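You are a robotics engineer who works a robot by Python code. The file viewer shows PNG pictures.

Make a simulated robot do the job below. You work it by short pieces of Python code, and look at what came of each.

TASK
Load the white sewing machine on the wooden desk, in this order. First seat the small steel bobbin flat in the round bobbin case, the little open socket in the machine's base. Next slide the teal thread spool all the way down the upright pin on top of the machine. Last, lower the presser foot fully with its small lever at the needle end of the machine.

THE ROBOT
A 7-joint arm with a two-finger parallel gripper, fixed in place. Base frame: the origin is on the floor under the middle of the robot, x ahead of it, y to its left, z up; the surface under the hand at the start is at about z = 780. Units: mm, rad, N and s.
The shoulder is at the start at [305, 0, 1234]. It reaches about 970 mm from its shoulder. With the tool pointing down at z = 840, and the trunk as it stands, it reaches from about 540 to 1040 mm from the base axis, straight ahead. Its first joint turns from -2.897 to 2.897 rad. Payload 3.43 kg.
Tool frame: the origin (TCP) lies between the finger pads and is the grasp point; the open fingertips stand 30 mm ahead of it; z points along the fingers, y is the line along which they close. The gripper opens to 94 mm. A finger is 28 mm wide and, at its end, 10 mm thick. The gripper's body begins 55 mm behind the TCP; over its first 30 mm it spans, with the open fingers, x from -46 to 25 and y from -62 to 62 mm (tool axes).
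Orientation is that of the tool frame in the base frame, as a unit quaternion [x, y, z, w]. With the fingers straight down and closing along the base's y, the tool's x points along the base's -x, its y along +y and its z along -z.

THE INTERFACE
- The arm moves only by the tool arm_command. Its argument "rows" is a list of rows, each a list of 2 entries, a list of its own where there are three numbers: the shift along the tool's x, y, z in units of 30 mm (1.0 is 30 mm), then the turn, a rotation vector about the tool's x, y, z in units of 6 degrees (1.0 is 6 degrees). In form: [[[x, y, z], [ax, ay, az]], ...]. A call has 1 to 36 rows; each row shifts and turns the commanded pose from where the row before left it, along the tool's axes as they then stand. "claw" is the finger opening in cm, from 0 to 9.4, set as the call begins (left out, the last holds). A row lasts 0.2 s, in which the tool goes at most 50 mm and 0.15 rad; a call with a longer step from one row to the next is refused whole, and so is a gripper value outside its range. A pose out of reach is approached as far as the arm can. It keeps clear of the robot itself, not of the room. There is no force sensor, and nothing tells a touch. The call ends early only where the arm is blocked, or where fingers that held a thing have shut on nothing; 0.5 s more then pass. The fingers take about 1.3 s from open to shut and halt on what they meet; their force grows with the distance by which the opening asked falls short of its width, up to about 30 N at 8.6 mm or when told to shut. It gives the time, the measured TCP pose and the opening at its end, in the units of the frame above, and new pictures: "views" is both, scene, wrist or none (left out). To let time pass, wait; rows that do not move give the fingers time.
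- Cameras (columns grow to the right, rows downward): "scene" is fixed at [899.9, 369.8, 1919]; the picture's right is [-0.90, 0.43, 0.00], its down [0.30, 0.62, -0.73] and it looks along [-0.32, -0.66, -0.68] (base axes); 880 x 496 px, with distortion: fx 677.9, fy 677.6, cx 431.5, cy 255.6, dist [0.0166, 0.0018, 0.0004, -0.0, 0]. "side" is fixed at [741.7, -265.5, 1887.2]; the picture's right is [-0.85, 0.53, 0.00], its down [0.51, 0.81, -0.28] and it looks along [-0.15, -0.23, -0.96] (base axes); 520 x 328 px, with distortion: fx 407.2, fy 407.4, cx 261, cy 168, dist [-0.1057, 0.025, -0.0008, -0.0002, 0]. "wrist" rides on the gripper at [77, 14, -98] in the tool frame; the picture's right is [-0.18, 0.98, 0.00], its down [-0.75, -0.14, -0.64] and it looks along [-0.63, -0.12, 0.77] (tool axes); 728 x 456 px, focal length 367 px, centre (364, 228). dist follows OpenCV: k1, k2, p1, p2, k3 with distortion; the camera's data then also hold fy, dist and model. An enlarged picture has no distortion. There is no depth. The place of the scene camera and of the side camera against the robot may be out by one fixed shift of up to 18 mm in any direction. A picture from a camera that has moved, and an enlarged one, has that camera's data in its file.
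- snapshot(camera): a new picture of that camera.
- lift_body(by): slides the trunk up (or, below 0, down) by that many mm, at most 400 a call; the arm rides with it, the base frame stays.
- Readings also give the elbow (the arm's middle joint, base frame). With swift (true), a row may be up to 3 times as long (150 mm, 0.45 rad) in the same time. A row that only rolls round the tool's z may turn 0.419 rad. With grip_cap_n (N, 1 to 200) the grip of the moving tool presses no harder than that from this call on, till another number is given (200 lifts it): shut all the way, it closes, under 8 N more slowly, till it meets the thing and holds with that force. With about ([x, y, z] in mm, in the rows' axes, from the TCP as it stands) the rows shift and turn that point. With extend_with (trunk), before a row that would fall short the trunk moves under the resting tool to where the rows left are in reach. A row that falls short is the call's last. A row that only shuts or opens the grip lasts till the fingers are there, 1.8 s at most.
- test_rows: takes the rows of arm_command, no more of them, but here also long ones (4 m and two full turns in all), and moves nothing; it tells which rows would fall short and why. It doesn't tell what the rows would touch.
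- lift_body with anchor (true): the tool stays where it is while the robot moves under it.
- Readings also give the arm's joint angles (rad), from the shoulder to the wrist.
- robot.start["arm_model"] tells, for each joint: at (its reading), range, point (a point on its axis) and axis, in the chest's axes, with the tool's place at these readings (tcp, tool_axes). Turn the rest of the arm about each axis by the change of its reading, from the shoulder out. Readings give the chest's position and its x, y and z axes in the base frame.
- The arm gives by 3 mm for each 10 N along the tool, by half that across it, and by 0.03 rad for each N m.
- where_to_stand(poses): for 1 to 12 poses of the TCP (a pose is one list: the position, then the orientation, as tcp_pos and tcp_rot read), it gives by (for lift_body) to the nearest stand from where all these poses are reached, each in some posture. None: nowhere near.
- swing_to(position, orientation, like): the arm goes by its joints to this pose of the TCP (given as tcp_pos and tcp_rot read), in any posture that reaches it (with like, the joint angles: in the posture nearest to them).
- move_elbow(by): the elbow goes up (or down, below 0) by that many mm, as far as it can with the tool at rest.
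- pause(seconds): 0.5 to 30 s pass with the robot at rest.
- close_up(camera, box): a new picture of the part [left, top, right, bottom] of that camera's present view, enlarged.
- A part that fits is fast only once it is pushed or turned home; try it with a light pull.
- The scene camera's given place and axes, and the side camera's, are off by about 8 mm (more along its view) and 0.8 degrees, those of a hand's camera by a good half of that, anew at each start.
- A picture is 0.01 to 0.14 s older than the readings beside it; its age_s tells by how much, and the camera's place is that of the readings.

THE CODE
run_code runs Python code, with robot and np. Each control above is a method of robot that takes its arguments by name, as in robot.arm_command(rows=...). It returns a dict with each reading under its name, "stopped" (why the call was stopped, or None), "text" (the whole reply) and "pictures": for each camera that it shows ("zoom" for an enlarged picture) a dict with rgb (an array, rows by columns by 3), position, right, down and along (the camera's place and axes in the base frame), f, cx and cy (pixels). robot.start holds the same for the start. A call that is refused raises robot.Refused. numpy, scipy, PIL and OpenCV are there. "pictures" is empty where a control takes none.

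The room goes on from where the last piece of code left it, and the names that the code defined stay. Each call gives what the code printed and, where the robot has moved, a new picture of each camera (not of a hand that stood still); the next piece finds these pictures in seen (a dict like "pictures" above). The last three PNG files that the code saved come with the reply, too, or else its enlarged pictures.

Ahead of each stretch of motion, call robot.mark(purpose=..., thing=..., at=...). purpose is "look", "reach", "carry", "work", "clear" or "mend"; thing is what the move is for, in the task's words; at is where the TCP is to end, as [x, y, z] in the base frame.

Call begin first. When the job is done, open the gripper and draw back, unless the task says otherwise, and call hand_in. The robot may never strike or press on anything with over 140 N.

Request:
begin()

```text
The code runs in /workdir/runs/start0.
clock: 0.0
tcp_pos: [300.9, -403.9, 1372.9]
tcp_rot: [0.001, 1.0, 0.0, 0.0]
opening: 94.1
joint angles: [0.651, 1.97, 0.962, 1.812, 0.983, 2.004, 0.419]
elbow: [575.1, -242.5, 1411.3]
trunk travel left (down, up): [-349.0, 141.0]
chest position: [306.1, -0.7, 1232.3]
chest axes: [[1.0, -0.0004, -0.0013], [0.0004, 1.0, 0.0006], [0.0013, -0.0006, 1.0]]
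at 0 s; pictures: scene, wrist, side
```

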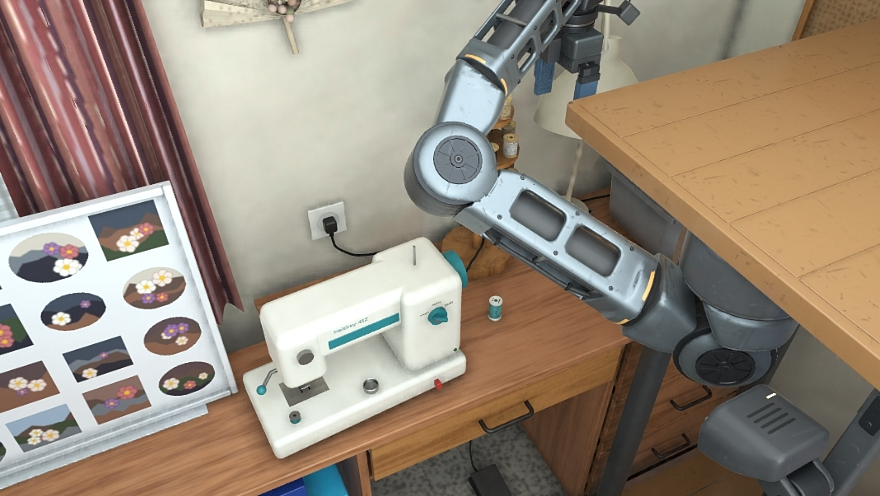

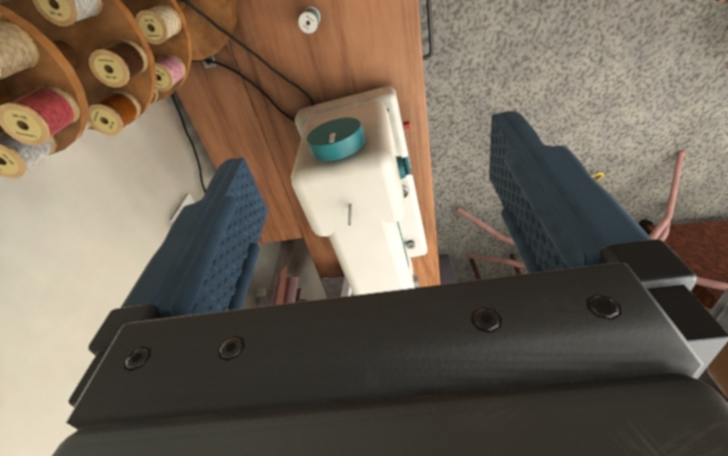

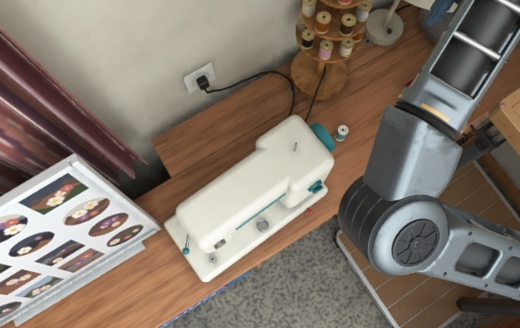

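```python
import json
print(robot.start.keys())
print({k:v for k,v in robot.start.items() if k not in ('pictures','text')})
for k,p in robot.start['pictures'].items():
    print(k,{a:b for a,b in p.items() if a!='rgb'})
z1=robot.close_up(camera='scene',box=[235,335,395,455])
z2=robot.close_up(camera='scene',box=[380,225,540,345])
z3=robot.close_up(camera='side',box=[160,190,290,290])
print(z1['text'])
print({a:b for a,b in z1['pictures']['zoom'].items() if a!='rgb'}, z1['pictures']['zoom']['rgb'].shape)
```

```text
dict_keys(['stopped', 'text', 'clock', 'tcp_pos', 'tcp_rot', 'opening', 'joint angles', 'elbow', 'trunk travel left (down, up)', 'chest position', 'chest axes', 'pictures', 'arm_model'])
{'stopped': None, 'clock': 0.0, 'tcp_pos': [300.9, -403.9, 1372.9], 'tcp_rot': [0.001, 1.0, 0.0, 0.0], 'opening': 94.1, 'joint angles': [0.651, 1.97, 0.962, 1.812, 0.983, 2.004, 0.419], 'elbow': [575.1, -242.5, 1411.3], 'trunk travel left (down, up)': [-349.0, 141.0], 'chest position': [306.1, -0.7, 1232.3], 'chest axes': [[1.0, -0.0004, -0.0013], [0.0004, 1.0, 0.0006], [0.0013, -0.0006, 1.0]], 'arm_model': {'at': [0.65153, 1.9703, 0.96133, 1.81165, 0.98314, 2.00311, 0.41905], 'range': [[-2.86234, 2.86234], [-1.46608, 2.16421], [-2.56563, 2.56563], [0.03491, 2.56563], [-2.86234, 2.86234], [-2.00713, 2.00713], [-3.00197, 3.00197]], 'point': [[-1.7, 0.8, 101.2], [-1.6, 0.8, 1.2], [86.9, -66.7, 48.4], [267.0, -244.3, 179.0], [193.6, -312.4, 246.5], [-8.1, -401.9, 348.2], [-8.0, -402.0, 278.2]], 'axis': [[0.0013, -0.0006, -1.0], [-0.6064, -0.7952, -0.0003], [0.7321, -0.5584, 0.3902], [-0.0926, -0.649, -0.7551], [-0.8301, -0.3685, 0.4186], [0.4064, -0.9137, 0.0014], [0.0011, -0.001, -1.0]], 'slides': [False, False, False, False, False, False, False], 'tcp': [-7.8, -402.1, 143.2],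 'tool_axes': [[-1.0, 0.0006, -0.0011], [0.0006, 1.0, -0.001], [0.0011, -0.001, -1.0]]}}
scene {'position': array([ 899.9,  369.8, 1919. ]), 'right': array([-0.9006,  0.4346,  0.    ]), 'down': array([ 0.297 ,  0.6156, -0.7299]), 'along': array([-0.3172, -0.6574, -0.6835]), 'f': 677.9, 'cx': 431.5, 'cy': 255.6, 'fy': 677.6, 'dist': array([ 0.0166,  0.0018,  0.0004, -0.    ,  0.    ]), 'model': 'radial', 'age_s': 0.082}
wrist {'position': array([ 224. , -390. , 1472.2]), 'right': array([1.852e-01, 9.827e-01, 6.000e-04]), 'down': array([ 0.7545, -0.1426,  0.6406]), 'along': array([ 0.6296, -0.1182, -0.7679]), 'f': 367.0, 'cx': 364.0, 'cy': 228.0, 'age_s': 0.042}
side {'position': array([ 741.7, -265.5, 1887.2]), 'right': array([-0.8455,  0.534 ,  0.    ]), 'down': array([ 0.5131,  0.8123, -0.2775]), 'along': array([-0.1482, -0.2346, -0.9607]), 'f': 407.2, 'cx': 261.0, 'cy': 168.0, 'fy': 407.4, 'dist': array([-0.1057,  0.025 , -0.0008, -0.0002,  0.    ]), 'model': 'radial', 'age_s': 0.097}
4.15 times; it has an f, cx and cy of its own
{'position': array([ 899.9,  369.8, 1919. ]), 'right': array([-0.9006,  0.4346,  0.    ]), 'down': array([ 0.297 ,  0.6156, -0.7299]), 'along': array([-0.3172, -0.6574, -0.6835]), 'f': 2813.8, 'cx': 922.6, 'cy': -329.2, 'age_s': 0.082} (497, 880, 3)
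at 0 s; pictures: 002_zoom.png, 003_zoom.png, 004_zoom.png
```

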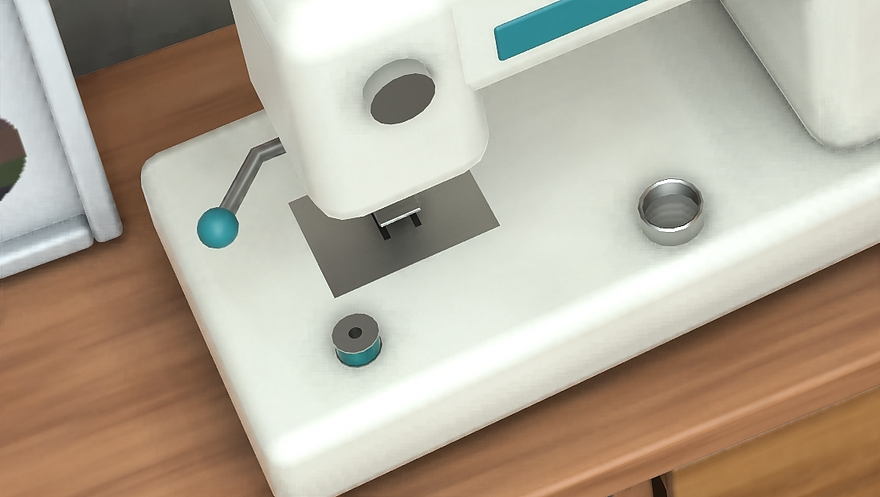

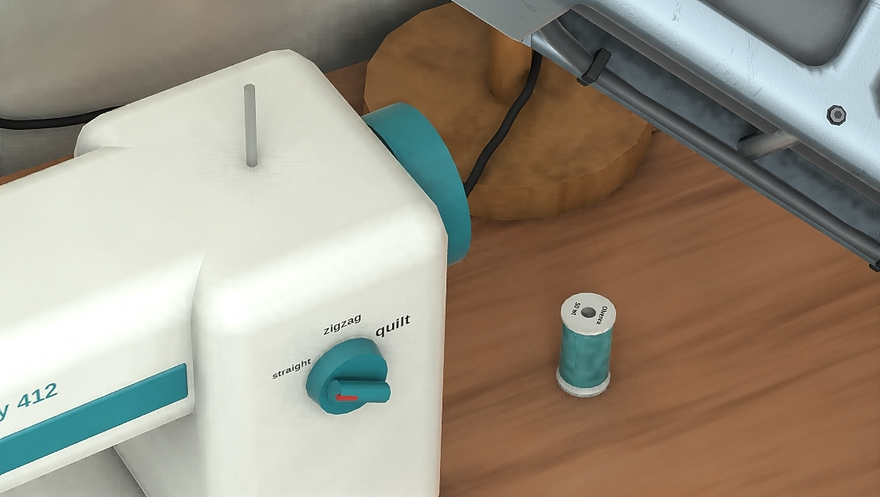

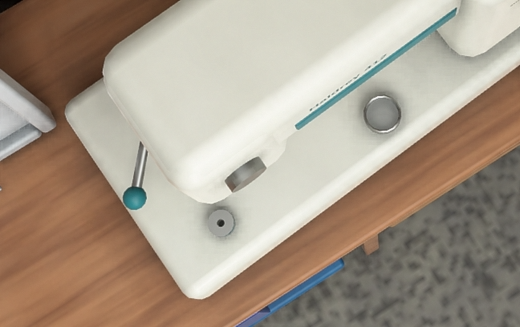

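```python
import cv2
from PIL import Image, ImageDraw
from scipy.spatial.transform import Rotation as Rot
def ray(p,u,v):
    f=p['f']; fy=p.get('fy',f)
    if 'dist' in p and p['dist'] is not None:
        K=np.array([[f,0,p['cx']],[0,fy,p['cy']],[0,0,1.]])
        x,y=cv2.undistortPoints(np.array([[[u,v]]],float),K,np.array(p['dist'],float))[0,0]
    else:
        x=(u-p['cx'])/f; y=(v-p['cy'])/fy
    d=np.array(p['along'])+x*np.array(p['right'])+y*np.array(p['down'])
    return np.array(p['position'],float), d/np.linalg.norm(d)
def proj(p,X):
    X=np.array(X,float)-p['position']
    c=np.array([X@p['right'],X@p['down'],X@p['along']])
    f=p['f']; fy=p.get('fy',f)
    if 'dist' in p and p['dist'] is not None:
        K=np.array([[f,0,p['cx']],[0,fy,p['cy']],[0,0,1.]])
        return cv2.projectPoints(c[None],np.zeros(3),np.zeros(3),K,np.array(p['dist'],float))[0][0,0]
    return np.array([p['cx']+f*c[0]/c[2],p['cy']+fy*c[1]/c[2]])
def tri(*obs):
    A=np.zeros((3,3));b=np.zeros(3);R=[]
    for p,u,v in obs:
        o,d=ray(p,u,v);M=np.eye(3)-np.outer(d,d);A+=M;b+=M@o;R.append((M,o))
    X=np.linalg.solve(A,b)
    return X.round(1),[round(float(np.linalg.norm(M@(X-o))),1) for M,o in R]
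def atz(p,u,v,z):
    o,d=ray(p,u,v);return (o+d*(z-o[2])/d[2]).round(1)
def zoom(cam,box):
    return robot.close_up(camera=cam,box=[int(round(b)) for b in box])['pictures']['zoom']
Z1,Z2,Z3=[z['pictures']['zoom'] for z in (z1,z2,z3)]
print('bobbin top',tri((Z1,355.5,332.5),(Z3,220.5,222.5)))
print('socket top',tri((Z1,671,205),(Z3,381.5,112.5)))
print('ball',tri((Z1,217.5,228),(Z3,134.5,198)))
Z4=zoom('side',[270,105,370,175])
Z5=zoom('wrist',[270,0,450,130])
Z6=zoom('wrist',[300,150,460,280])
```

```text
bobbin top (array([ 814.4, -385.2,  842.1]), [2.7, 2.7])
socket top (array([ 661.1, -390.9,  839.1]), [2.0, 2.0])
ball (array([ 856.7, -429.7,  890.4]), [2.7, 2.7])
at 0 s; pictures: 005_zoom.png, 006_zoom.png, 007_zoom.png
```

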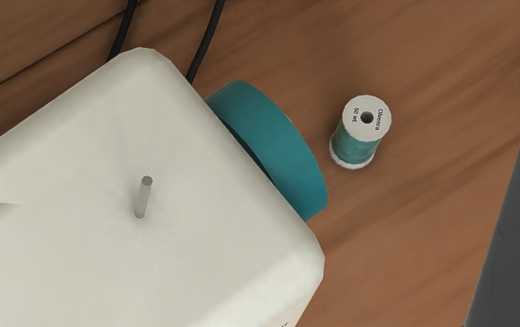

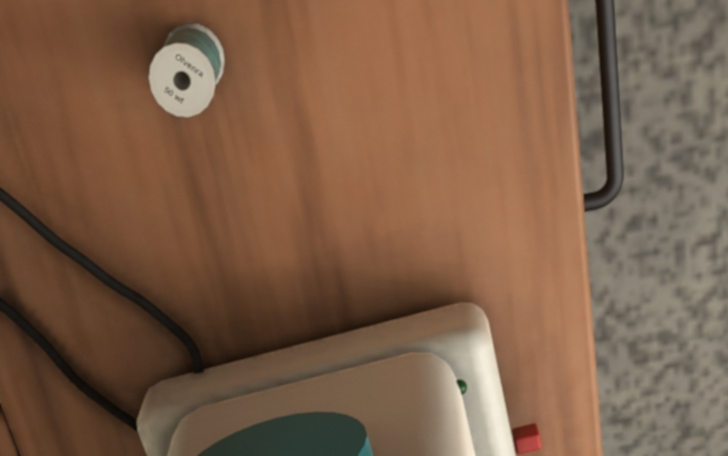

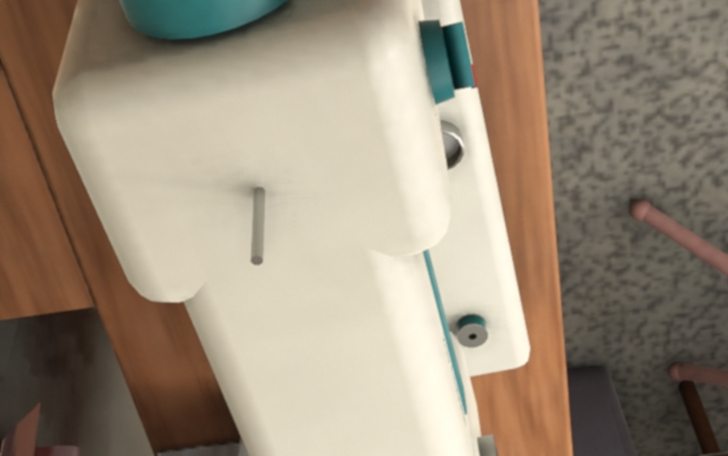

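```python
def show3(name,a,b,c=None):
    print(name,'sc+side',tri(a,b))
    if c: print('    sc+wr',tri(a,c),' side+wr',tri(b,c),' all',tri(a,b,c))
show3('bobbin',(Z1,355.5,332.5),(Z3,220.5,222.5),(Z6,472.5,336.5))
show3('spool top',(Z2,588,312.5),(Z4,367,117.5),(Z5,182,80.5))
show3('pin top',(Z2,249.5,86),(Z4,147,180),(Z6,257,261))
show3('pin base',(Z2,252.5,164),(Z4,140,215),(Z6,259,190))
show3('disc',(Z1,402,98),(Z3,249,177))
for n,(u,v) in dict(a=(289,203),b=(335,296),c=(499,225)).items(): print(n,atz(Z1,u,v,828))
print('front edge',atz(Z1,290,450,828),atz(Z1,860,180,828),'left', atz(Z1,148,165,828))
print('desk edge',atz(Z3,240,320,780),atz(Z3,520,150,780))
print(robot.start['pictures']['scene']['rgb'].shape)
Z7=zoom('scene',[245,355,335,415])
Z8=zoom('scene',[230,250,480,470])
Z9=zoom('side',[150,100,360,300])
```

```text
bobbin sc+side (array([ 814.4, -385.2,  842.1]), [2.7, 2.7])
    sc+wr (array([ 817. , -389.1,  838.7]), [0.6, 0.6])  side+wr (array([ 812., -387.,  844.]), [2.6, 2.6])  all (array([ 814.7, -387.2,  840.5]), [2.1, 3.7, 2.5])
spool top sc+side (array([ 321.4, -497.8,  816. ]), [1.2, 1.2])
    sc+wr (array([ 326.3, -496.9,  820. ]), [2.7, 2.7])  side+wr (array([ 326.2, -495.7,  831.3]), [1.4, 1.4])  all (array([ 325.3, -496.2,  822.3]), [2.7, 2.5, 3.4])
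pin top sc+side (array([ 529.6, -467.3, 1087.5]), [1.7, 1.7])
    sc+wr (array([ 530.7, -467.9, 1086.5]), [0.4, 0.4])  side+wr (array([ 528.3, -466.8, 1089. ]), [0.2, 0.2])  all (array([ 529.5, -467.3, 1087.5]), [1.7, 1.7, 0.0])
pin base sc+side (array([ 529.5, -466.2, 1040.8]), [1.6, 1.6])
    sc+wr (array([ 530.6, -468. , 1039.2]), [0.2, 0.2])  side+wr (array([ 528.3, -466.6, 1042.4]), [1.0, 1.0])  all (array([ 529.4, -467. , 1040.4]), [1.5, 1.9, 1.0])
disc sc+side (array([ 773.3, -384.4,  988.1]), [3.1, 3.1])
a [ 822.6 -478.5  828. ]
b [ 818.4 -418.9  828. ]
c [ 737.5 -423.6  828. ]
front edge [ 859.9 -350.4  828. ] [ 574.3 -373.5  828. ] left [ 876.9 -529.3  828. ]
desk edge [ 841.7 -316.4  780. ] [ 572.8 -308.6  780. ]
(496, 880, 3)
at 0 s; pictures: 008_zoom.png, 009_zoom.png, 010_zoom.png
```

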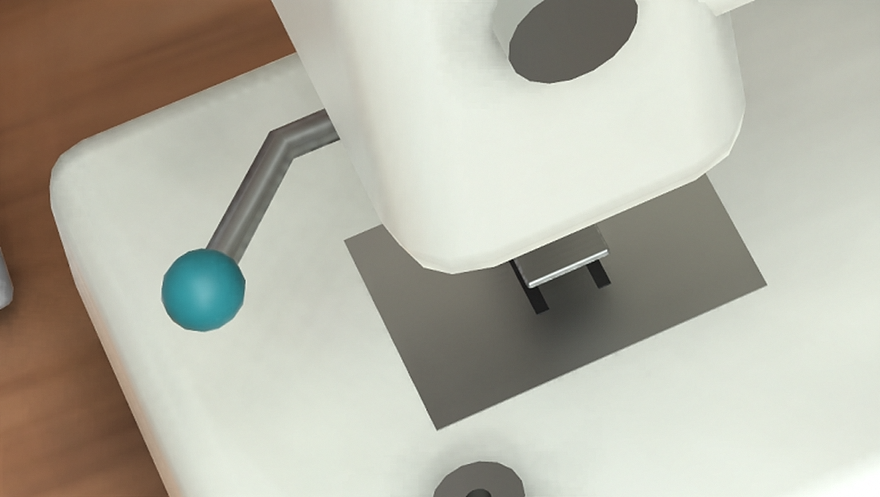

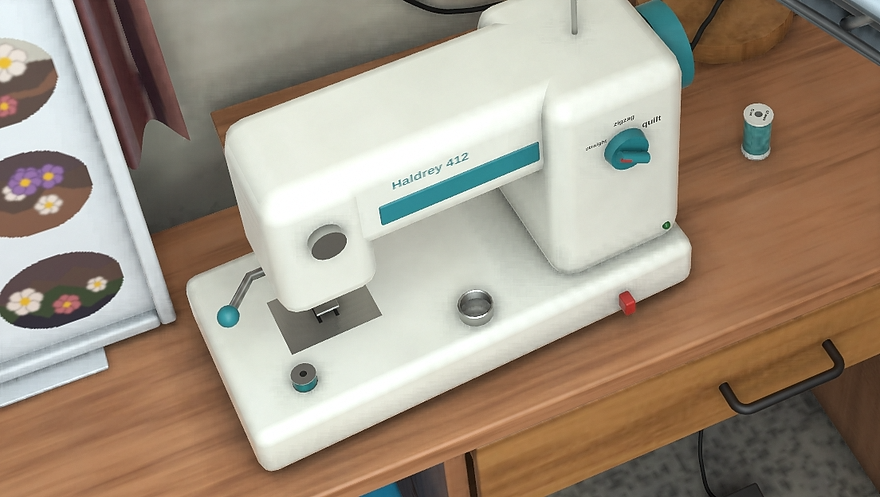

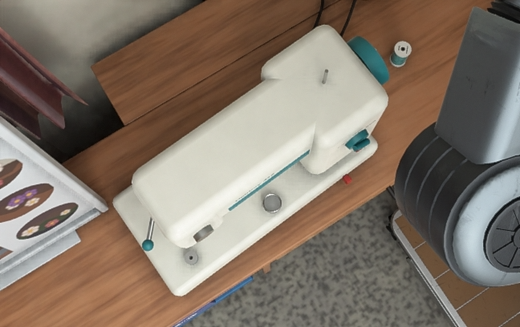

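```python
Za=zoom('scene',[500,0,680,130])
Zb=zoom('side',[320,0,520,328])
Zc=zoom('wrist',[440,90,700,300])
```

```text
at 0 s; pictures: 011_zoom.png, 012_zoom.png, 013_zoom.png
```

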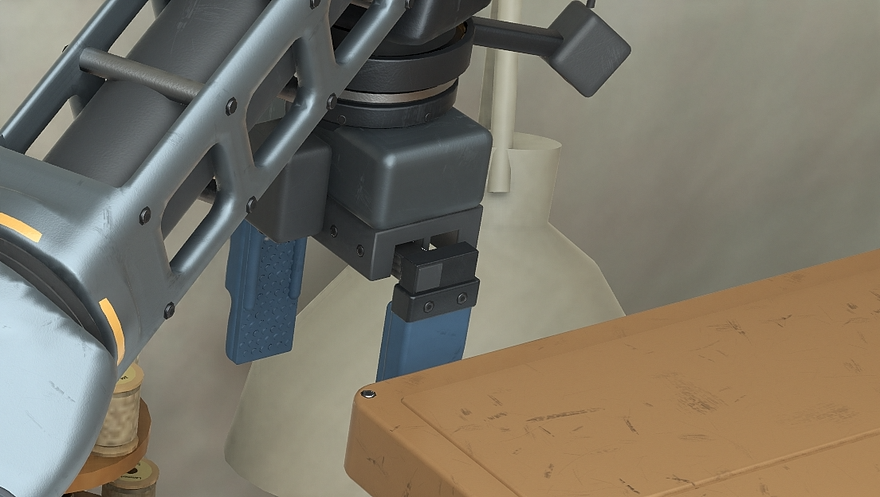

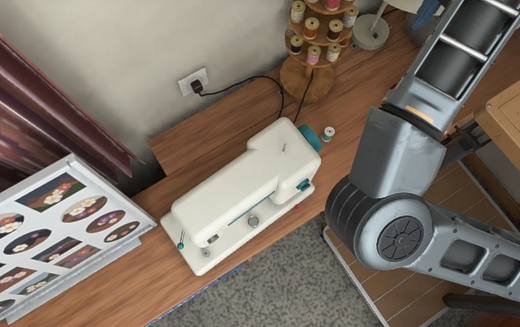

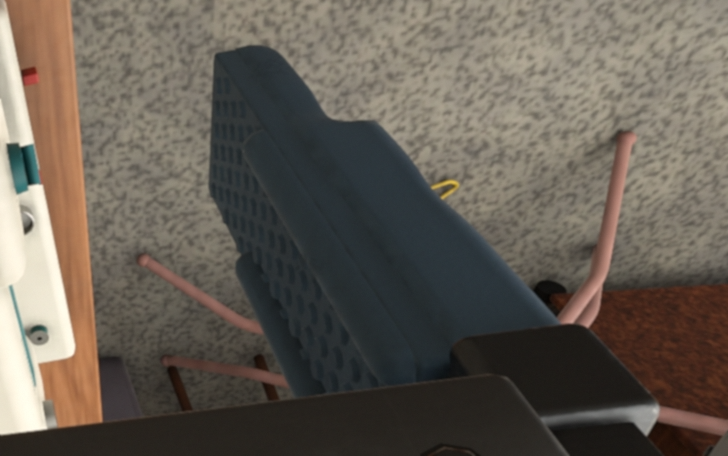

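```python
S=robot.start
def T(s): return np.array(s['tcp_pos'],float),Rot.from_quat(s['tcp_rot']).as_matrix()
def plane(p,u,v,P0,n):
    o,d=ray(p,u,v);n=np.array(n,float);return o+d*((np.array(P0)-o)@n)/(d@n)
p0,R0=T(S)
for uv in [(216,55),(210,195),(246,140),(238,262)]:
    X=plane(Zc,*uv,p0+R0[:,1]*47,R0[:,1]);print(uv,(R0.T@(X-p0)).round(1))
W0=S['pictures']['wrist']
for uv in [(245,159),(267,210)]:
    X=plane(W0,*uv,p0-R0[:,1]*47,R0[:,1]);print(uv,(R0.T@(X-p0)).round(1))
print('cam in tool',R0.T@(W0['position']-p0),R0.T@W0['along'],R0.T@(Zc['position']-p0))
print('label TL',tri((Z8,379,207),(Z3,295.5,124)),'BL',tri((Z8,383,226),(Z3,298,129.5)))
print('label TR',tri((Z8,539,142),(Z3,456,8)),'BR',tri((Z8,540,160),(Z3,457,14)))
th=np.radians(4.0)
U=np.array([np.cos(th),np.sin(th),0]);V=np.array([-np.sin(th),np.cos(th),0]);O=np.array([529.5,-467.2,0])
def m(X): X=np.array(X,float)-O; return np.array([X@U,X@V,X[2]]).round(1)
for n,X in dict(bob=[815,-387,840],sock=[661,-392,839],ball=[857,-431,890],disc=[773.3,-386,988],lab=tri((Z8,379,207),(Z3,295.5,124))[0]).items(): print(n,m(X))
print('lever elbow', m(plane(Z7,283,143,[857,-431,890],U)), 'ball',m(plane(Z7,203,290,[857,-431,890],U)))
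def ori(yaw,tilt):
    # yaw: direction (deg from +x) of the camera side (tool x, horizontal part); tilt: lean of the hand toward that side
    y=np.radians(yaw);a=np.radians(tilt)
    h=np.array([np.cos(y),np.sin(y),0]);up=np.array([0,0,1.])
    z=-h*np.sin(a)-up*np.cos(a);x=h*np.cos(a)-up*np.sin(a)
    return np.column_stack([x,np.cross(z,x),z])
def q(R): return Rot.from_matrix(R).as_quat().round(5).tolist()
for tilt in (25,35,45):
    R=ori(94,tilt)
    print(tilt,robot.where_to_stand(poses=[[815,-370,865]+q(R),[661,-370,865]+q(R)])['text'])
```

```text
(216, 55) [20.  47.  19.6]
(210, 195) [-6.1 47.  19.9]
(246, 140) [14.3 47.   2.8]
(238, 262) [-7.8 47.   2.6]
(245, 159) [ 13.3 -47.   32.6]
(267, 210) [-12.5 -47.   32. ]
cam in tool [ 76.92764617  13.74617235 -99.3       ] [-0.62983514 -0.11694056  0.7679    ] [ 76.92764617  13.74617235 -99.3       ]
label TL (array([ 727.9, -396.9,  996.7]), [2.8, 2.8]) BL (array([ 727.7, -395.9,  974.5]), [2.5, 2.5])
label TR (array([ 590. , -405.9,  996.2]), [1.6, 1.6]) BR (array([ 589.1, -405.4,  974.7]), [2.5, 2.5])
bob [290.4  60.1 840. ]
sock [136.4  65.8 839. ]
ball [329.2  13.3 890. ]
disc [248.9  64.  988. ]
lab [202.8  56.3 996.7]
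lever elbow [ 329.2  161.2 1111.3] ball [329.2  -5.2 866.3]
25 by: 0.0
35 by: 0.0
45 by: 0.0
at 0 s; pictures: scene, wrist, side
```

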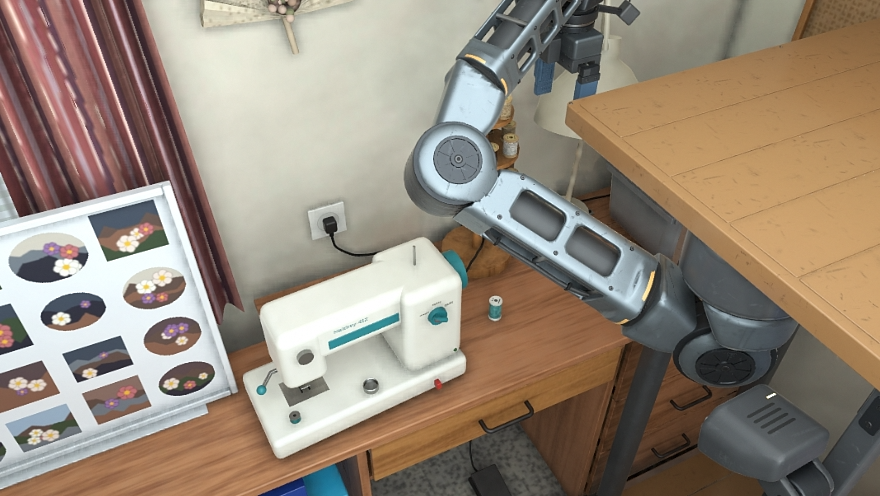

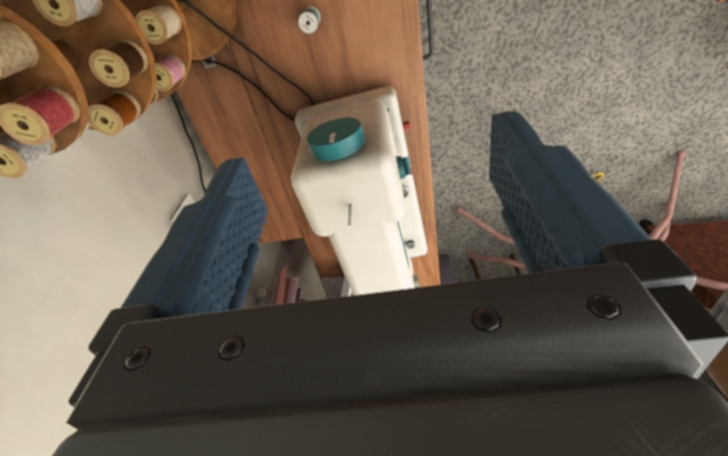

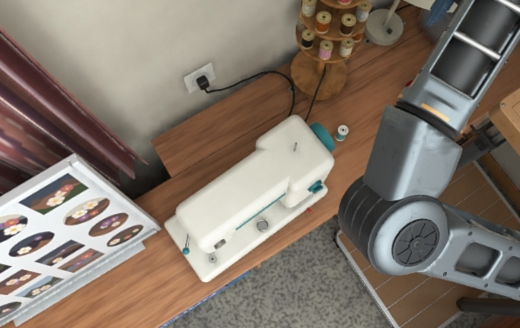

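```python
from scipy.spatial.transform import Slerp
from scipy.interpolate import CubicSpline, PchipInterpolator
cmd=[np.array(S['tcp_pos'],float),Rot.from_quat(S['tcp_rot']).as_matrix()]
def rows_from(poses,start=None):
    p,R=start if start is not None else cmd
    rows=[]
    for pn,Rn in poses:
        d=R.T@(pn-p); w=Rot.from_matrix(R.T@Rn).as_rotvec()
        rows.append([(d/30).round(5).tolist(),(np.degrees(w)/6).round(5).tolist()])
        p,R=pn,Rn
    return rows
def path(wps,vmax=40,wmax=0.12,nmin=2,start=None):
    # smooth path through waypoints [(pos,R),...], eased at both ends
    s0=start if start is not None else cmd
    P=np.array([s0[0]]+[np.array(w[0],float) for w in wps]);Rs=Rot.from_matrix([s0[1]]+[w[1] for w in wps])
    c=[0]
    for i in range(len(P)-1):
        c.append(c[-1]+max(np.linalg.norm(P[i+1]-P[i])/vmax,(Rs[i].inv()*Rs[i+1]).magnitude()/wmax,1e-3))
    c=np.array(c);f=PchipInterpolator(c,P);sl=Slerp(c,Rs)
    for n in range(nmin,200):
        k=np.arange(n)+0.5;sp=np.minimum(1,np.minimum(k,n-k)/2.5);s=np.minimum(np.cumsum(sp)/sp.sum(),1)*c[-1]
        poses=[(f(t),sl(t).as_matrix()) for t in s]
        rows=rows_from(poses,s0)
        if max(np.linalg.norm(r[0]) for r in rows)*30<=min(vmax*1.15,49) and max(np.linalg.norm(r[1]) for r in rows)*np.radians(6)<=min(wmax*1.15,0.148): break
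    return poses,rows
LOG=[]
def go(wps,vmax=40,wmax=0.12,nmin=2,**kw):
    poses,rows=path(wps,vmax,wmax,nmin)
    r=robot.arm_command(rows=rows,**kw)
    cmd[0],cmd[1]=poses[-1]
    p,R=T(r);LOG.append((cmd[0].copy(),cmd[1].copy(),r))
    print(len(rows),'rows; stopped',r['stopped'],'tcp',p,'err',(p-cmd[0]).round(1),'rot err',Rot.from_matrix(R@cmd[1].T).as_rotvec().round(4),'open',r['opening'])
    print('  joints',r['joint angles'],'elbow',r['elbow'],'chest',r['chest position'])
    return r
RB=ori(274,-60)
print(RB.round(3))
bob=np.array([815,-388,840.])
gp=np.array([-10,0,21.])   # where the bobbin's top centre shall lie in the tool frame
pg=bob-RB@gp
pre1=pg+V*75+np.array([0,0,65])
print(pg,pre1)
Rm=Slerp([0,1],Rot.from_matrix([cmd[1],RB]))(0.62).as_matrix()
wp1=[([610,-300,1160],Rm),(pre1,RB)]
poses,rows=path(wp1)
print(len(rows));print(robot.test_rows(rows=rows)['text'])
print('head bottom',m(plane(Z1,400,200,O+V*55,V)),m(plane(Z1,340,218,O+V*52,V)))
```

```text
[[ 0.035 -0.998  0.06 ]
 [-0.499 -0.07  -0.864]
 [ 0.866 -0.    -0.5  ]]
[ 814.08015392 -374.84558825  859.16025404] [ 808.84841839 -300.02828448  924.16025404]
19
every row is in reach
head bottom [259.4  55.  911.3] [285.8  52.  912.7]
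at 0 s; pictures: scene, wrist, side
```

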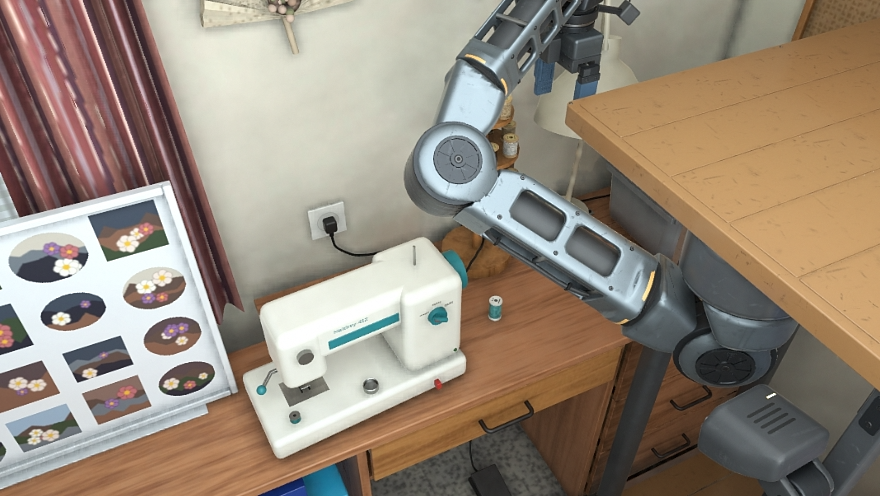

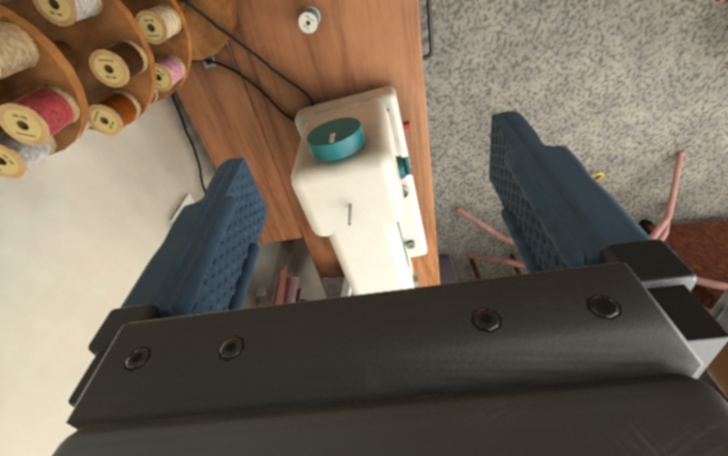

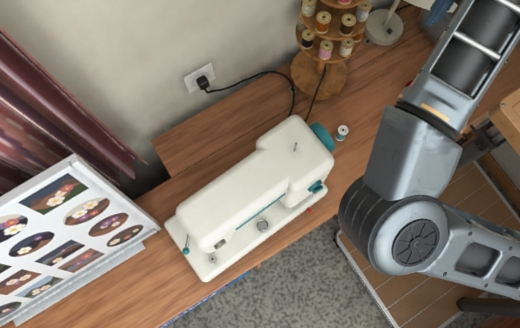

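```python
Zf0=zoom('wrist',[190,140,310,230]); Zf1=zoom('wrist',[450,100,570,195])
robot.mark(purpose='reach',thing='small steel bobbin',at=pre1.round(1).tolist())
r1=go(wp1,claw=4.0)
A1=zoom('wrist',[304,100,424,176])
print(proj(robot.snapshot(camera='wrist')['pictures']['wrist'],bob))
```

```text
19 rows; stopped None tcp [ 808.6 -299.1  927.4] err [-0.2  0.9  3.2] rot err [-0.001  -0.0017 -0.0019] open 39.9
  joints [-0.585, 0.674, 1.21, 1.77, 1.815, 1.11, 0.705] elbow [544.9, 115.1, 926.0] chest [307.4, 0.4, 1233.2]
[371.33063564 140.37982943]
at 5 s; pictures: scene, wrist, side, 020_zoom.png, 021_zoom.png, 023_zoom.png
```

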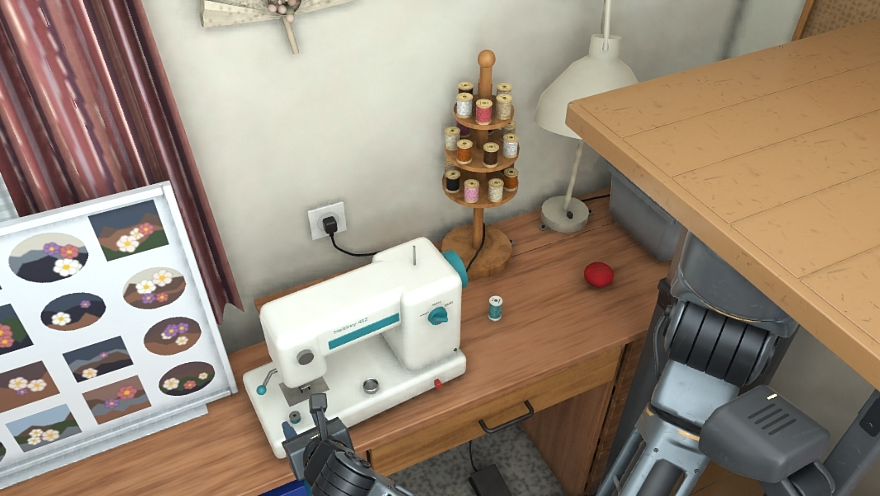

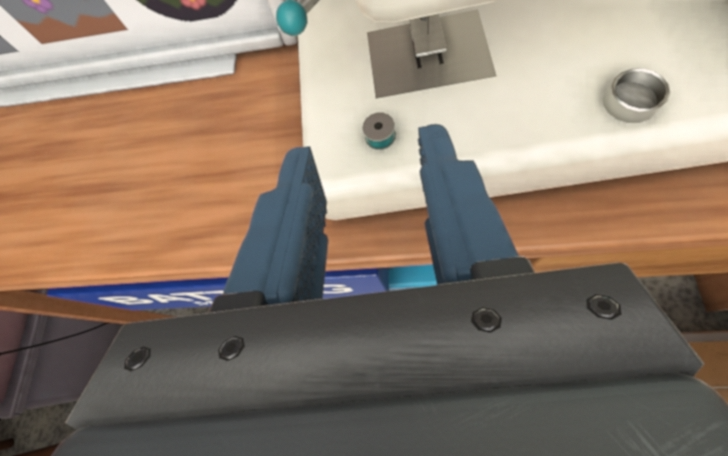

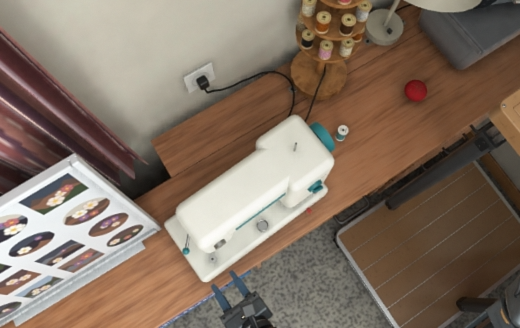

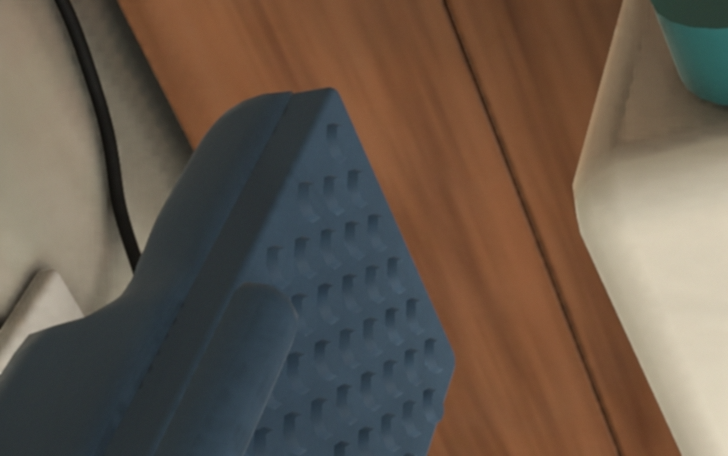

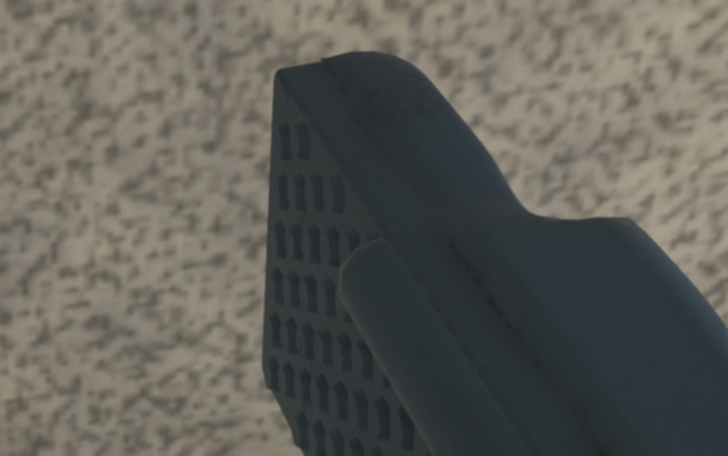

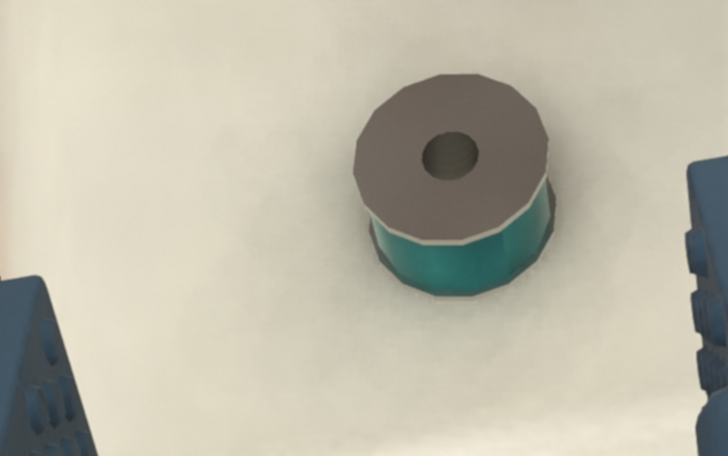

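```python
A2=zoom('wrist',[576,57,696,133])
A3=zoom('wrist',[350,0,520,107])
A4=zoom('wrist',[240,0,360,76])
p1,R1=T(r1)
print(R1.T@(A1['position']-p1),R1.T@A1['along'],R1.T@A1['right'], R0.T@W0['right'])
for A in (A1,A2,A3,A4): print({a:b for a,b in A.items() if a!='rgb'})
```

```text
[ 76.93788508  15.51132078 -97.69631911] [-0.63149421 -0.11901461  0.76620766] [-0.18321583  0.98301728  0.00172737] [-1.83234232e-01  9.83068434e-01 -6.00000000e-04]
{'position': array([ 789.8, -254. , 1042.8]), 'right': array([-0.9866,  0.023 , -0.1612]), 'down': array([ 0.0761,  0.9402, -0.332 ]), 'along': array([ 0.1439, -0.3399, -0.9294]), 'f': 2202.0, 'cx': 364.0, 'cy': 768.0, 'age_s': 0.045}
{'position': array([ 789.8, -254. , 1042.8]), 'right': array([-0.9866,  0.023 , -0.1612]), 'down': array([ 0.0761,  0.9402, -0.332 ]), 'along': array([ 0.1439, -0.3399, -0.9294]), 'f': 2202.0, 'cx': -1268.0, 'cy': 1026.0, 'age_s': 0.045}
{'position': array([ 789.8, -254. , 1042.8]), 'right': array([-0.9866,  0.023 , -0.1612]), 'down': array([ 0.0761,  0.9402, -0.332 ]), 'along': array([ 0.1439, -0.3399, -0.9294]), 'f': 1564.0, 'cx': 61.4, 'cy': 971.7, 'age_s': 0.045}
{'position': array([ 789.8, -254. , 1042.8]), 'right': array([-0.9866,  0.023 , -0.1612]), 'down': array([ 0.0761,  0.9402, -0.332 ]), 'along': array([ 0.1439, -0.3399, -0.9294]), 'f': 2202.0, 'cx': 748.0, 'cy': 1368.0, 'age_s': 0.045}
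at 5 s; pictures: 026_zoom.png, 027_zoom.png, 028_zoom.png
```

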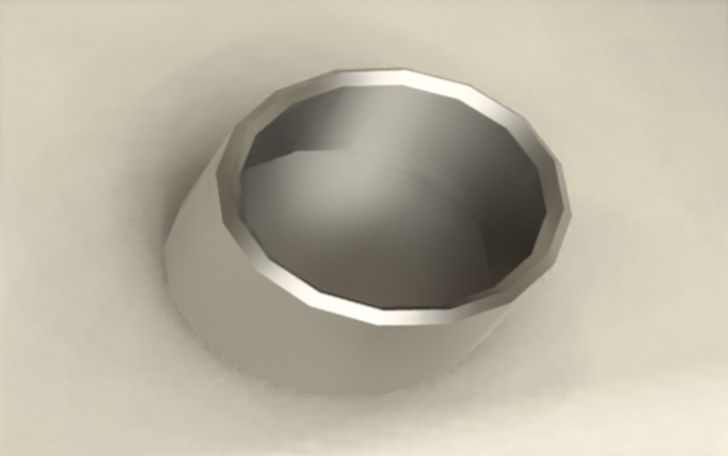

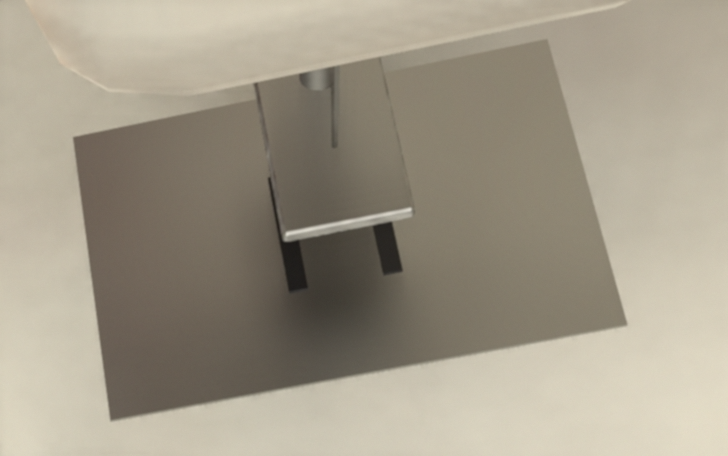

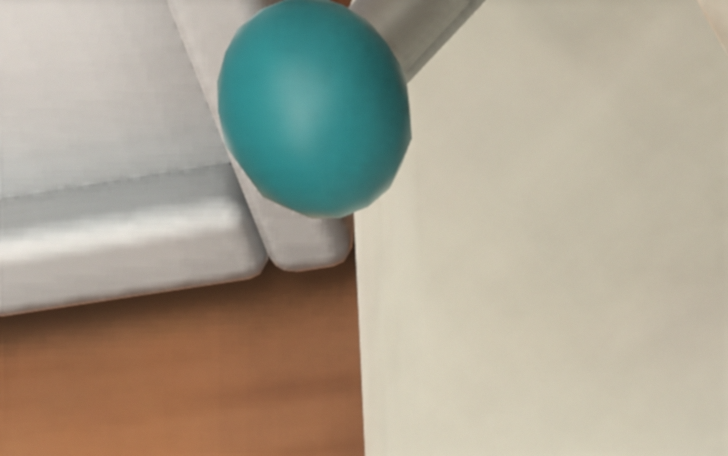

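```python
A5=zoom('side',[185,250,275,306])
A6=zoom('scene',[245,365,395,450])
A7=zoom('wrist',[270,110,480,290])
```

```text
at 5 s; pictures: 029_zoom.png, 030_zoom.png, 031_zoom.png
```

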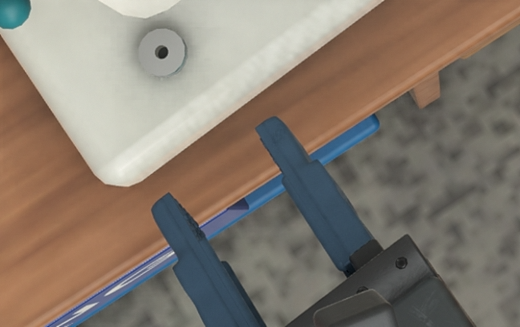

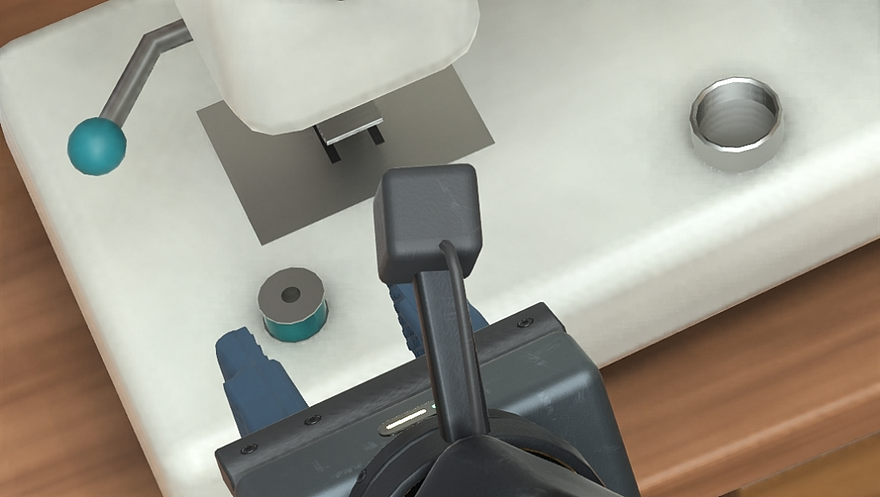

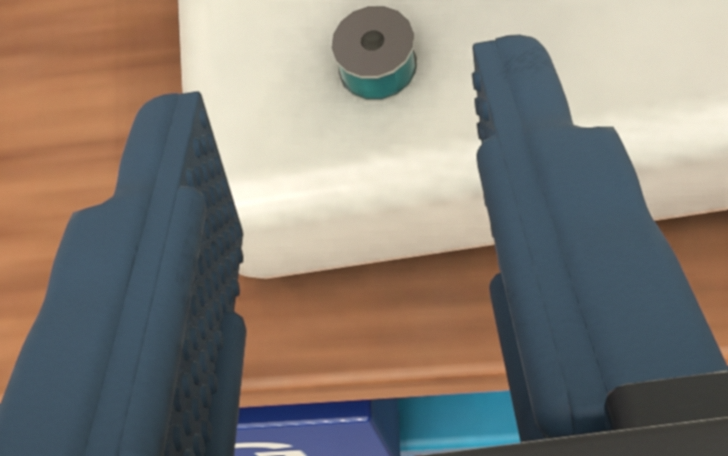

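```python
from scipy.optimize import least_squares
def Cm(p):
    M=np.column_stack([p['right'],p['down'],p['along']]);u,_,vt=np.linalg.svd(M);return u@vt
rt=np.array([-0.18322,0.98307,0]);al=np.array([-0.6308,-0.1176,0.7670]);al-=rt*(al@rt);al/=np.linalg.norm(al)
CT=np.column_stack([rt,np.cross(al,rt),al]);PT=np.array([77,14.35,-98.3])
def toolpose(p):
    R=Cm(p)@CT.T;return np.array(p['position'])-R@PT,R
def which(p):
    if np.allclose(p['position'],[899.9,369.8,1919],atol=1):return 0
    if np.allclose(p['position'],[741.7,-265.5,1887.2],atol=1):return 1
    return 2
def fixp(p,c):
    k=which(p);d=c[6*k:6*k+6];M=Cm(p);M2=M@Rot.from_rotvec(d[3:]/1000).as_matrix()
    o=dict(p);o['position']=np.array(p['position'])+M@d[:3];o['right'],o['down'],o['along']=M2.T;return o
print(toolpose(W0)[0],toolpose(A1)[0],cmd[0])
P0=toolpose(W0);P1=toolpose(A1)
OBS=[('bob',Z1,355.5,332.5),('bob',Z3,220.5,222.5),('bob',Z6,472.5,336.5),('bob',A1,450.5,155.5),('bob',A5,161.5,52),('bob',A6,290.5,294.5),
('sock',Z1,671,205),('sock',Z3,381.5,112.5),('sock',A6,736,114),('sock',A2,391,194),
('ball',Z7,203,290),('ball',Z3,134.5,198),('ball',A6,97,146),('ball',A4,315,109),
('spool',Z2,588,312.5),('spool',Z4,367,117.5),('spool',Z5,182,80.5),
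('pin',Z2,249.5,87),('pin',Z4,147,180),('pin',Z6,257,261),
('pa',A3,74,137),('pa',A6,196,112),('pa',Z7,344,240),('pb',A3,111,419),('pb',A6,261.5,245),('pb',Z7,437,430),('pc',A3,627,324),('pc',A6,494.5,143),('pc',Z7,767,285),
('fa',A3,284,235),('fa',Z7,529,286),('fb',A3,412,210),('fb',Z7,608,253),('da',A3,298,290.5),('da',Z7,543,312),('db',A3,393,273),('db',Z7,604.5,286)]
# finger corners: pic, pose, sign x, sign y, opening, u, v, sigma
FO=[(Zf0,P0,1,-1,94,333,88,3),(Zf0,P0,-1,-1,94,456,365,4),(Zf1,P0,1,1,94,276,69,3),(Zf1,P0,-1,1,94,262,370,4),
(A1,P1,1,-1,40,42,276,3),(A1,P1,1,1,40,687,163,3),(A5,P1,1,-1,40,168,192,1.5),(A5,P1,1,1,40,256,128,1.5),(Za,P0,-1,-1,94,238,364,2.5),(Za,P0,1,-1,94,292,350,2.5),(A6,P1,1,-1,40,245,326,2)]
TO=[('s1',W0,P0,137,358),('s1',A6,P1,249,450),('s2',W0,P0,231,348),('s2',A6,P1,312,419),('s4',W0,P0,603.5,306),('s4',A6,P1,526,322),('s4',A5,P1,402,263)]
def BA(verbose=True):
    global CAL,LM,FG
    names=sorted({o[0] for o in OBS});tn=sorted({o[0] for o in TO})
    L0=[tri(*[(o[1],o[2],o[3]) for o in OBS if o[0]==n])[0] for n in names]
    x0=np.concatenate([np.zeros(18),[13.5,0.5,30],np.ravel(L0),np.ravel([[25,0,-62]]*len(tn))])
    def un(x):
        L={n:x[21+3*i:24+3*i] for i,n in enumerate(names)};k=21+3*len(names)
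        return x[:18],x[18:21],L,{n:x[k+3*i:k+3*i+3] for i,n in enumerate(tn)}
    def res(x):
        c,g,L,TL=un(x);r=[]
        for n,p,u,v in OBS:
            s=np.hypot(1.0,0.2*p['f']/np.linalg.norm(L[n]-p['position']))
            r+=list((proj(fixp(p,c),L[n])-[u,v])/s)
        for p,P,sx,sy,op,u,v,s in FO: r+=list((proj(fixp(p,c),P[0]+P[1]@[sx*g[0],sy*(op/2+g[1]),g[2]])-[u,v])/s)
        for n,p,P,u,v in TO: r+=list((proj(fixp(p,c),P[0]+P[1]@TL[n])-[u,v])/1.2)
        r+=list(c/np.array([9,9,12,9,9,9]*2+[3,3,4,5,5,5]))
        r+=list((g-[13.5,0.5,29.7])/[0.7,0.7,0.5])
        r+=[(L['pa'][2]-L['pb'][2])/0.3,(L['pc'][2]-L['pb'][2])/0.3,(TL['s1'][1]+TL['s4'][1])/0.2,(TL['s1'][0]-TL['s4'][0])/0.2,(TL['s1'][2]-TL['s4'][2])/0.2]
        return np.array(r)
    s=least_squares(res,x0);CAL,FG,LM,TL=un(s.x)
    sd=np.sqrt(np.diag(np.linalg.inv(s.jac.T@s.jac)))
    print('cost',round(s.cost,1),'n',len(s.fun),'max',np.abs(s.fun).max().round(1),np.abs(s.fun).argmax())
    print(CAL.reshape(3,6).round(1),FG.round(2),{k:v.round(1) for k,v in TL.items()})
    for i,n in enumerate(names): print(n,LM[n].round(1),'+-',sd[21+3*i:24+3*i].round(1),m(LM[n]))
    return s
s=BA()
def F(p): return fixp(p,CAL)
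```

```text
[ 300.84798911 -404.42268373 1373.79174207] [ 807.65418956 -299.52615775  927.01395014] [ 808.84841839 -300.02828448  924.16025404]
cost 11.4 n 136 max 2.1 112
[[ 9.6  8.7 25.3  9.5 -8.3 -0.1]
 [-0.   1.2 12.   2.5 -2.4  3.1]
 [-3.1  2.   0.2 -1.5  6.1  1.6]] [13.73  0.82 29.81] {'s1': array([ 24.2, -39.5, -63.9]), 's2': array([ 24.5, -21.6, -64.1]), 's4': array([ 24.2,  39.4, -63.9])}
ball [ 851.7 -432.   897.3] +- [0.3 0.8 0.8] [323.9  12.7 897.3]
bob [ 810.6 -387.8  851.2] +- [0.3 0.7 0.9] [285.9  59.6 851.2]
da [ 781.7 -437.6  840.5] +- [0.4 2.7 3.2] [253.7  12.  840.5]
db [ 766.8 -438.7  840.3] +- [0.5 2.8 3.2] [238.7  11.9 840.3]
fa [ 783.9 -434.2  855.8] +- [0.3 2.2 2.4] [256.   15.2 855.8]
fb [ 765.1 -434.4  856.9] +- [0.4 2.2 2.4] [237.3  16.3 856.9]
pa [ 816.9 -477.3  839.9] +- [0.3 1.2 1.2] [285.9 -30.1 839.9]
pb [ 812.6 -417.7  839.9] +- [0.3 1.  1.2] [285.9  29.6 839.9]
pc [ 733.2 -423.2  839.9] +- [0.3 1.  1.2] [206.2  29.7 839.9]
pin [ 531.  -467.7 1089.9] +- [0.5 0.6 0.8] [ 1.5000e+00 -6.0000e-01  1.0899e+03]
sock [ 660.4 -392.9  849.6] +- [0.4 0.7 1. ] [135.8  64.9 849.6]
spool [ 329.8 -497.2  829.9] +- [0.6 1.  1.4] [-201.3  -16.   829.9]
at 5 s; pictures: none, as the robot has not moved
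```

```python
def circ(c,r,ax=np.array([0,0,1.]),n=72):
    a=np.cross(ax,[0,1,0.]);a/=np.linalg.norm(a);b=np.cross(ax,a)
    return [np.array(c)+r*(np.cos(t)*a+np.sin(t)*b) for t in np.linspace(0,2*np.pi,n)]
def overlay(p,curves,fn,fix=True):
    im=Image.fromarray(p['rgb']).copy();d=ImageDraw.Draw(im);pp=F(p) if fix else p
    for i,cv in enumerate(curves): d.line([tuple(proj(pp,X)) for X in cv],fill=['red','yellow','blue','magenta','lime','orange'][i%6],width=1)
    im.save(fn)
def fitc(P):
    P=np.array(P)[:,:2];A=np.c_[2*P,np.ones(len(P))];s=np.linalg.lstsq(A,(P**2).sum(1),rcond=None)[0];r=np.sqrt(s[2]+s[0]**2+s[1]**2)
    return s[:2].round(2),round(r,2),(np.linalg.norm(P-s[:2],axis=1)-r).std().round(2)
ez=np.array([0,0,1.])
def pz(p,uv,z): return plane(F(p),uv[0],uv[1],[0,0,z],ez)
so=[(216,176),(233,128),(277,90),(338,70),(404,68),(468,84),(522,118),(559,163),(572,214),(557,264),(513,302),(450,324),(380,325),(310,306),(254,271),(222,225)]
si=[(240,178),(256,135),(294,104),(346,86),(403,85),(459,99),(506,129),(537,167),(547,211),(533,254),(495,288),(442,307),(381,307),(322,291),(272,260),(245,220)]
bo=[(353,172),(358,140),(376,110),(405,87),(441,74),(477,74),(510,85),(536,108),(549,139),(545,173),(527,204),(497,228),(459,240),(421,238),(387,224),(363,200)]
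print(fitc([pz(A2,u,849.6) for u in so]),fitc([pz(A2,u,849.6) for u in si]),fitc([pz(A1,u,851.2) for u in bo]))
b=LM['bob'];sk=LM['sock']
overlay(A1,[circ(b,10),circ(b-ez*11.7,10)],'o1.png')
overlay(A2,[circ(sk,14.3),circ(sk-ez*11,14.3),circ(sk-ez*10,12.3),circ(sk-ez*13,14.3)],'o2.png')
overlay(A6,[circ(sk,14.3),circ(sk-ez*11,14.3),circ(b,10),circ(b-ez*11.7,10)],'o3.png')
```

```text
(array([ 660.5 , -392.87]), np.float64(15.02), np.float64(0.08)) (array([ 660.45, -392.85]), np.float64(12.99), np.float64(0.06)) (array([ 810.55, -387.74]), np.float64(10.12), np.float64(0.05))
at 5 s; pictures: o1.png, o2.png, o3.png
```

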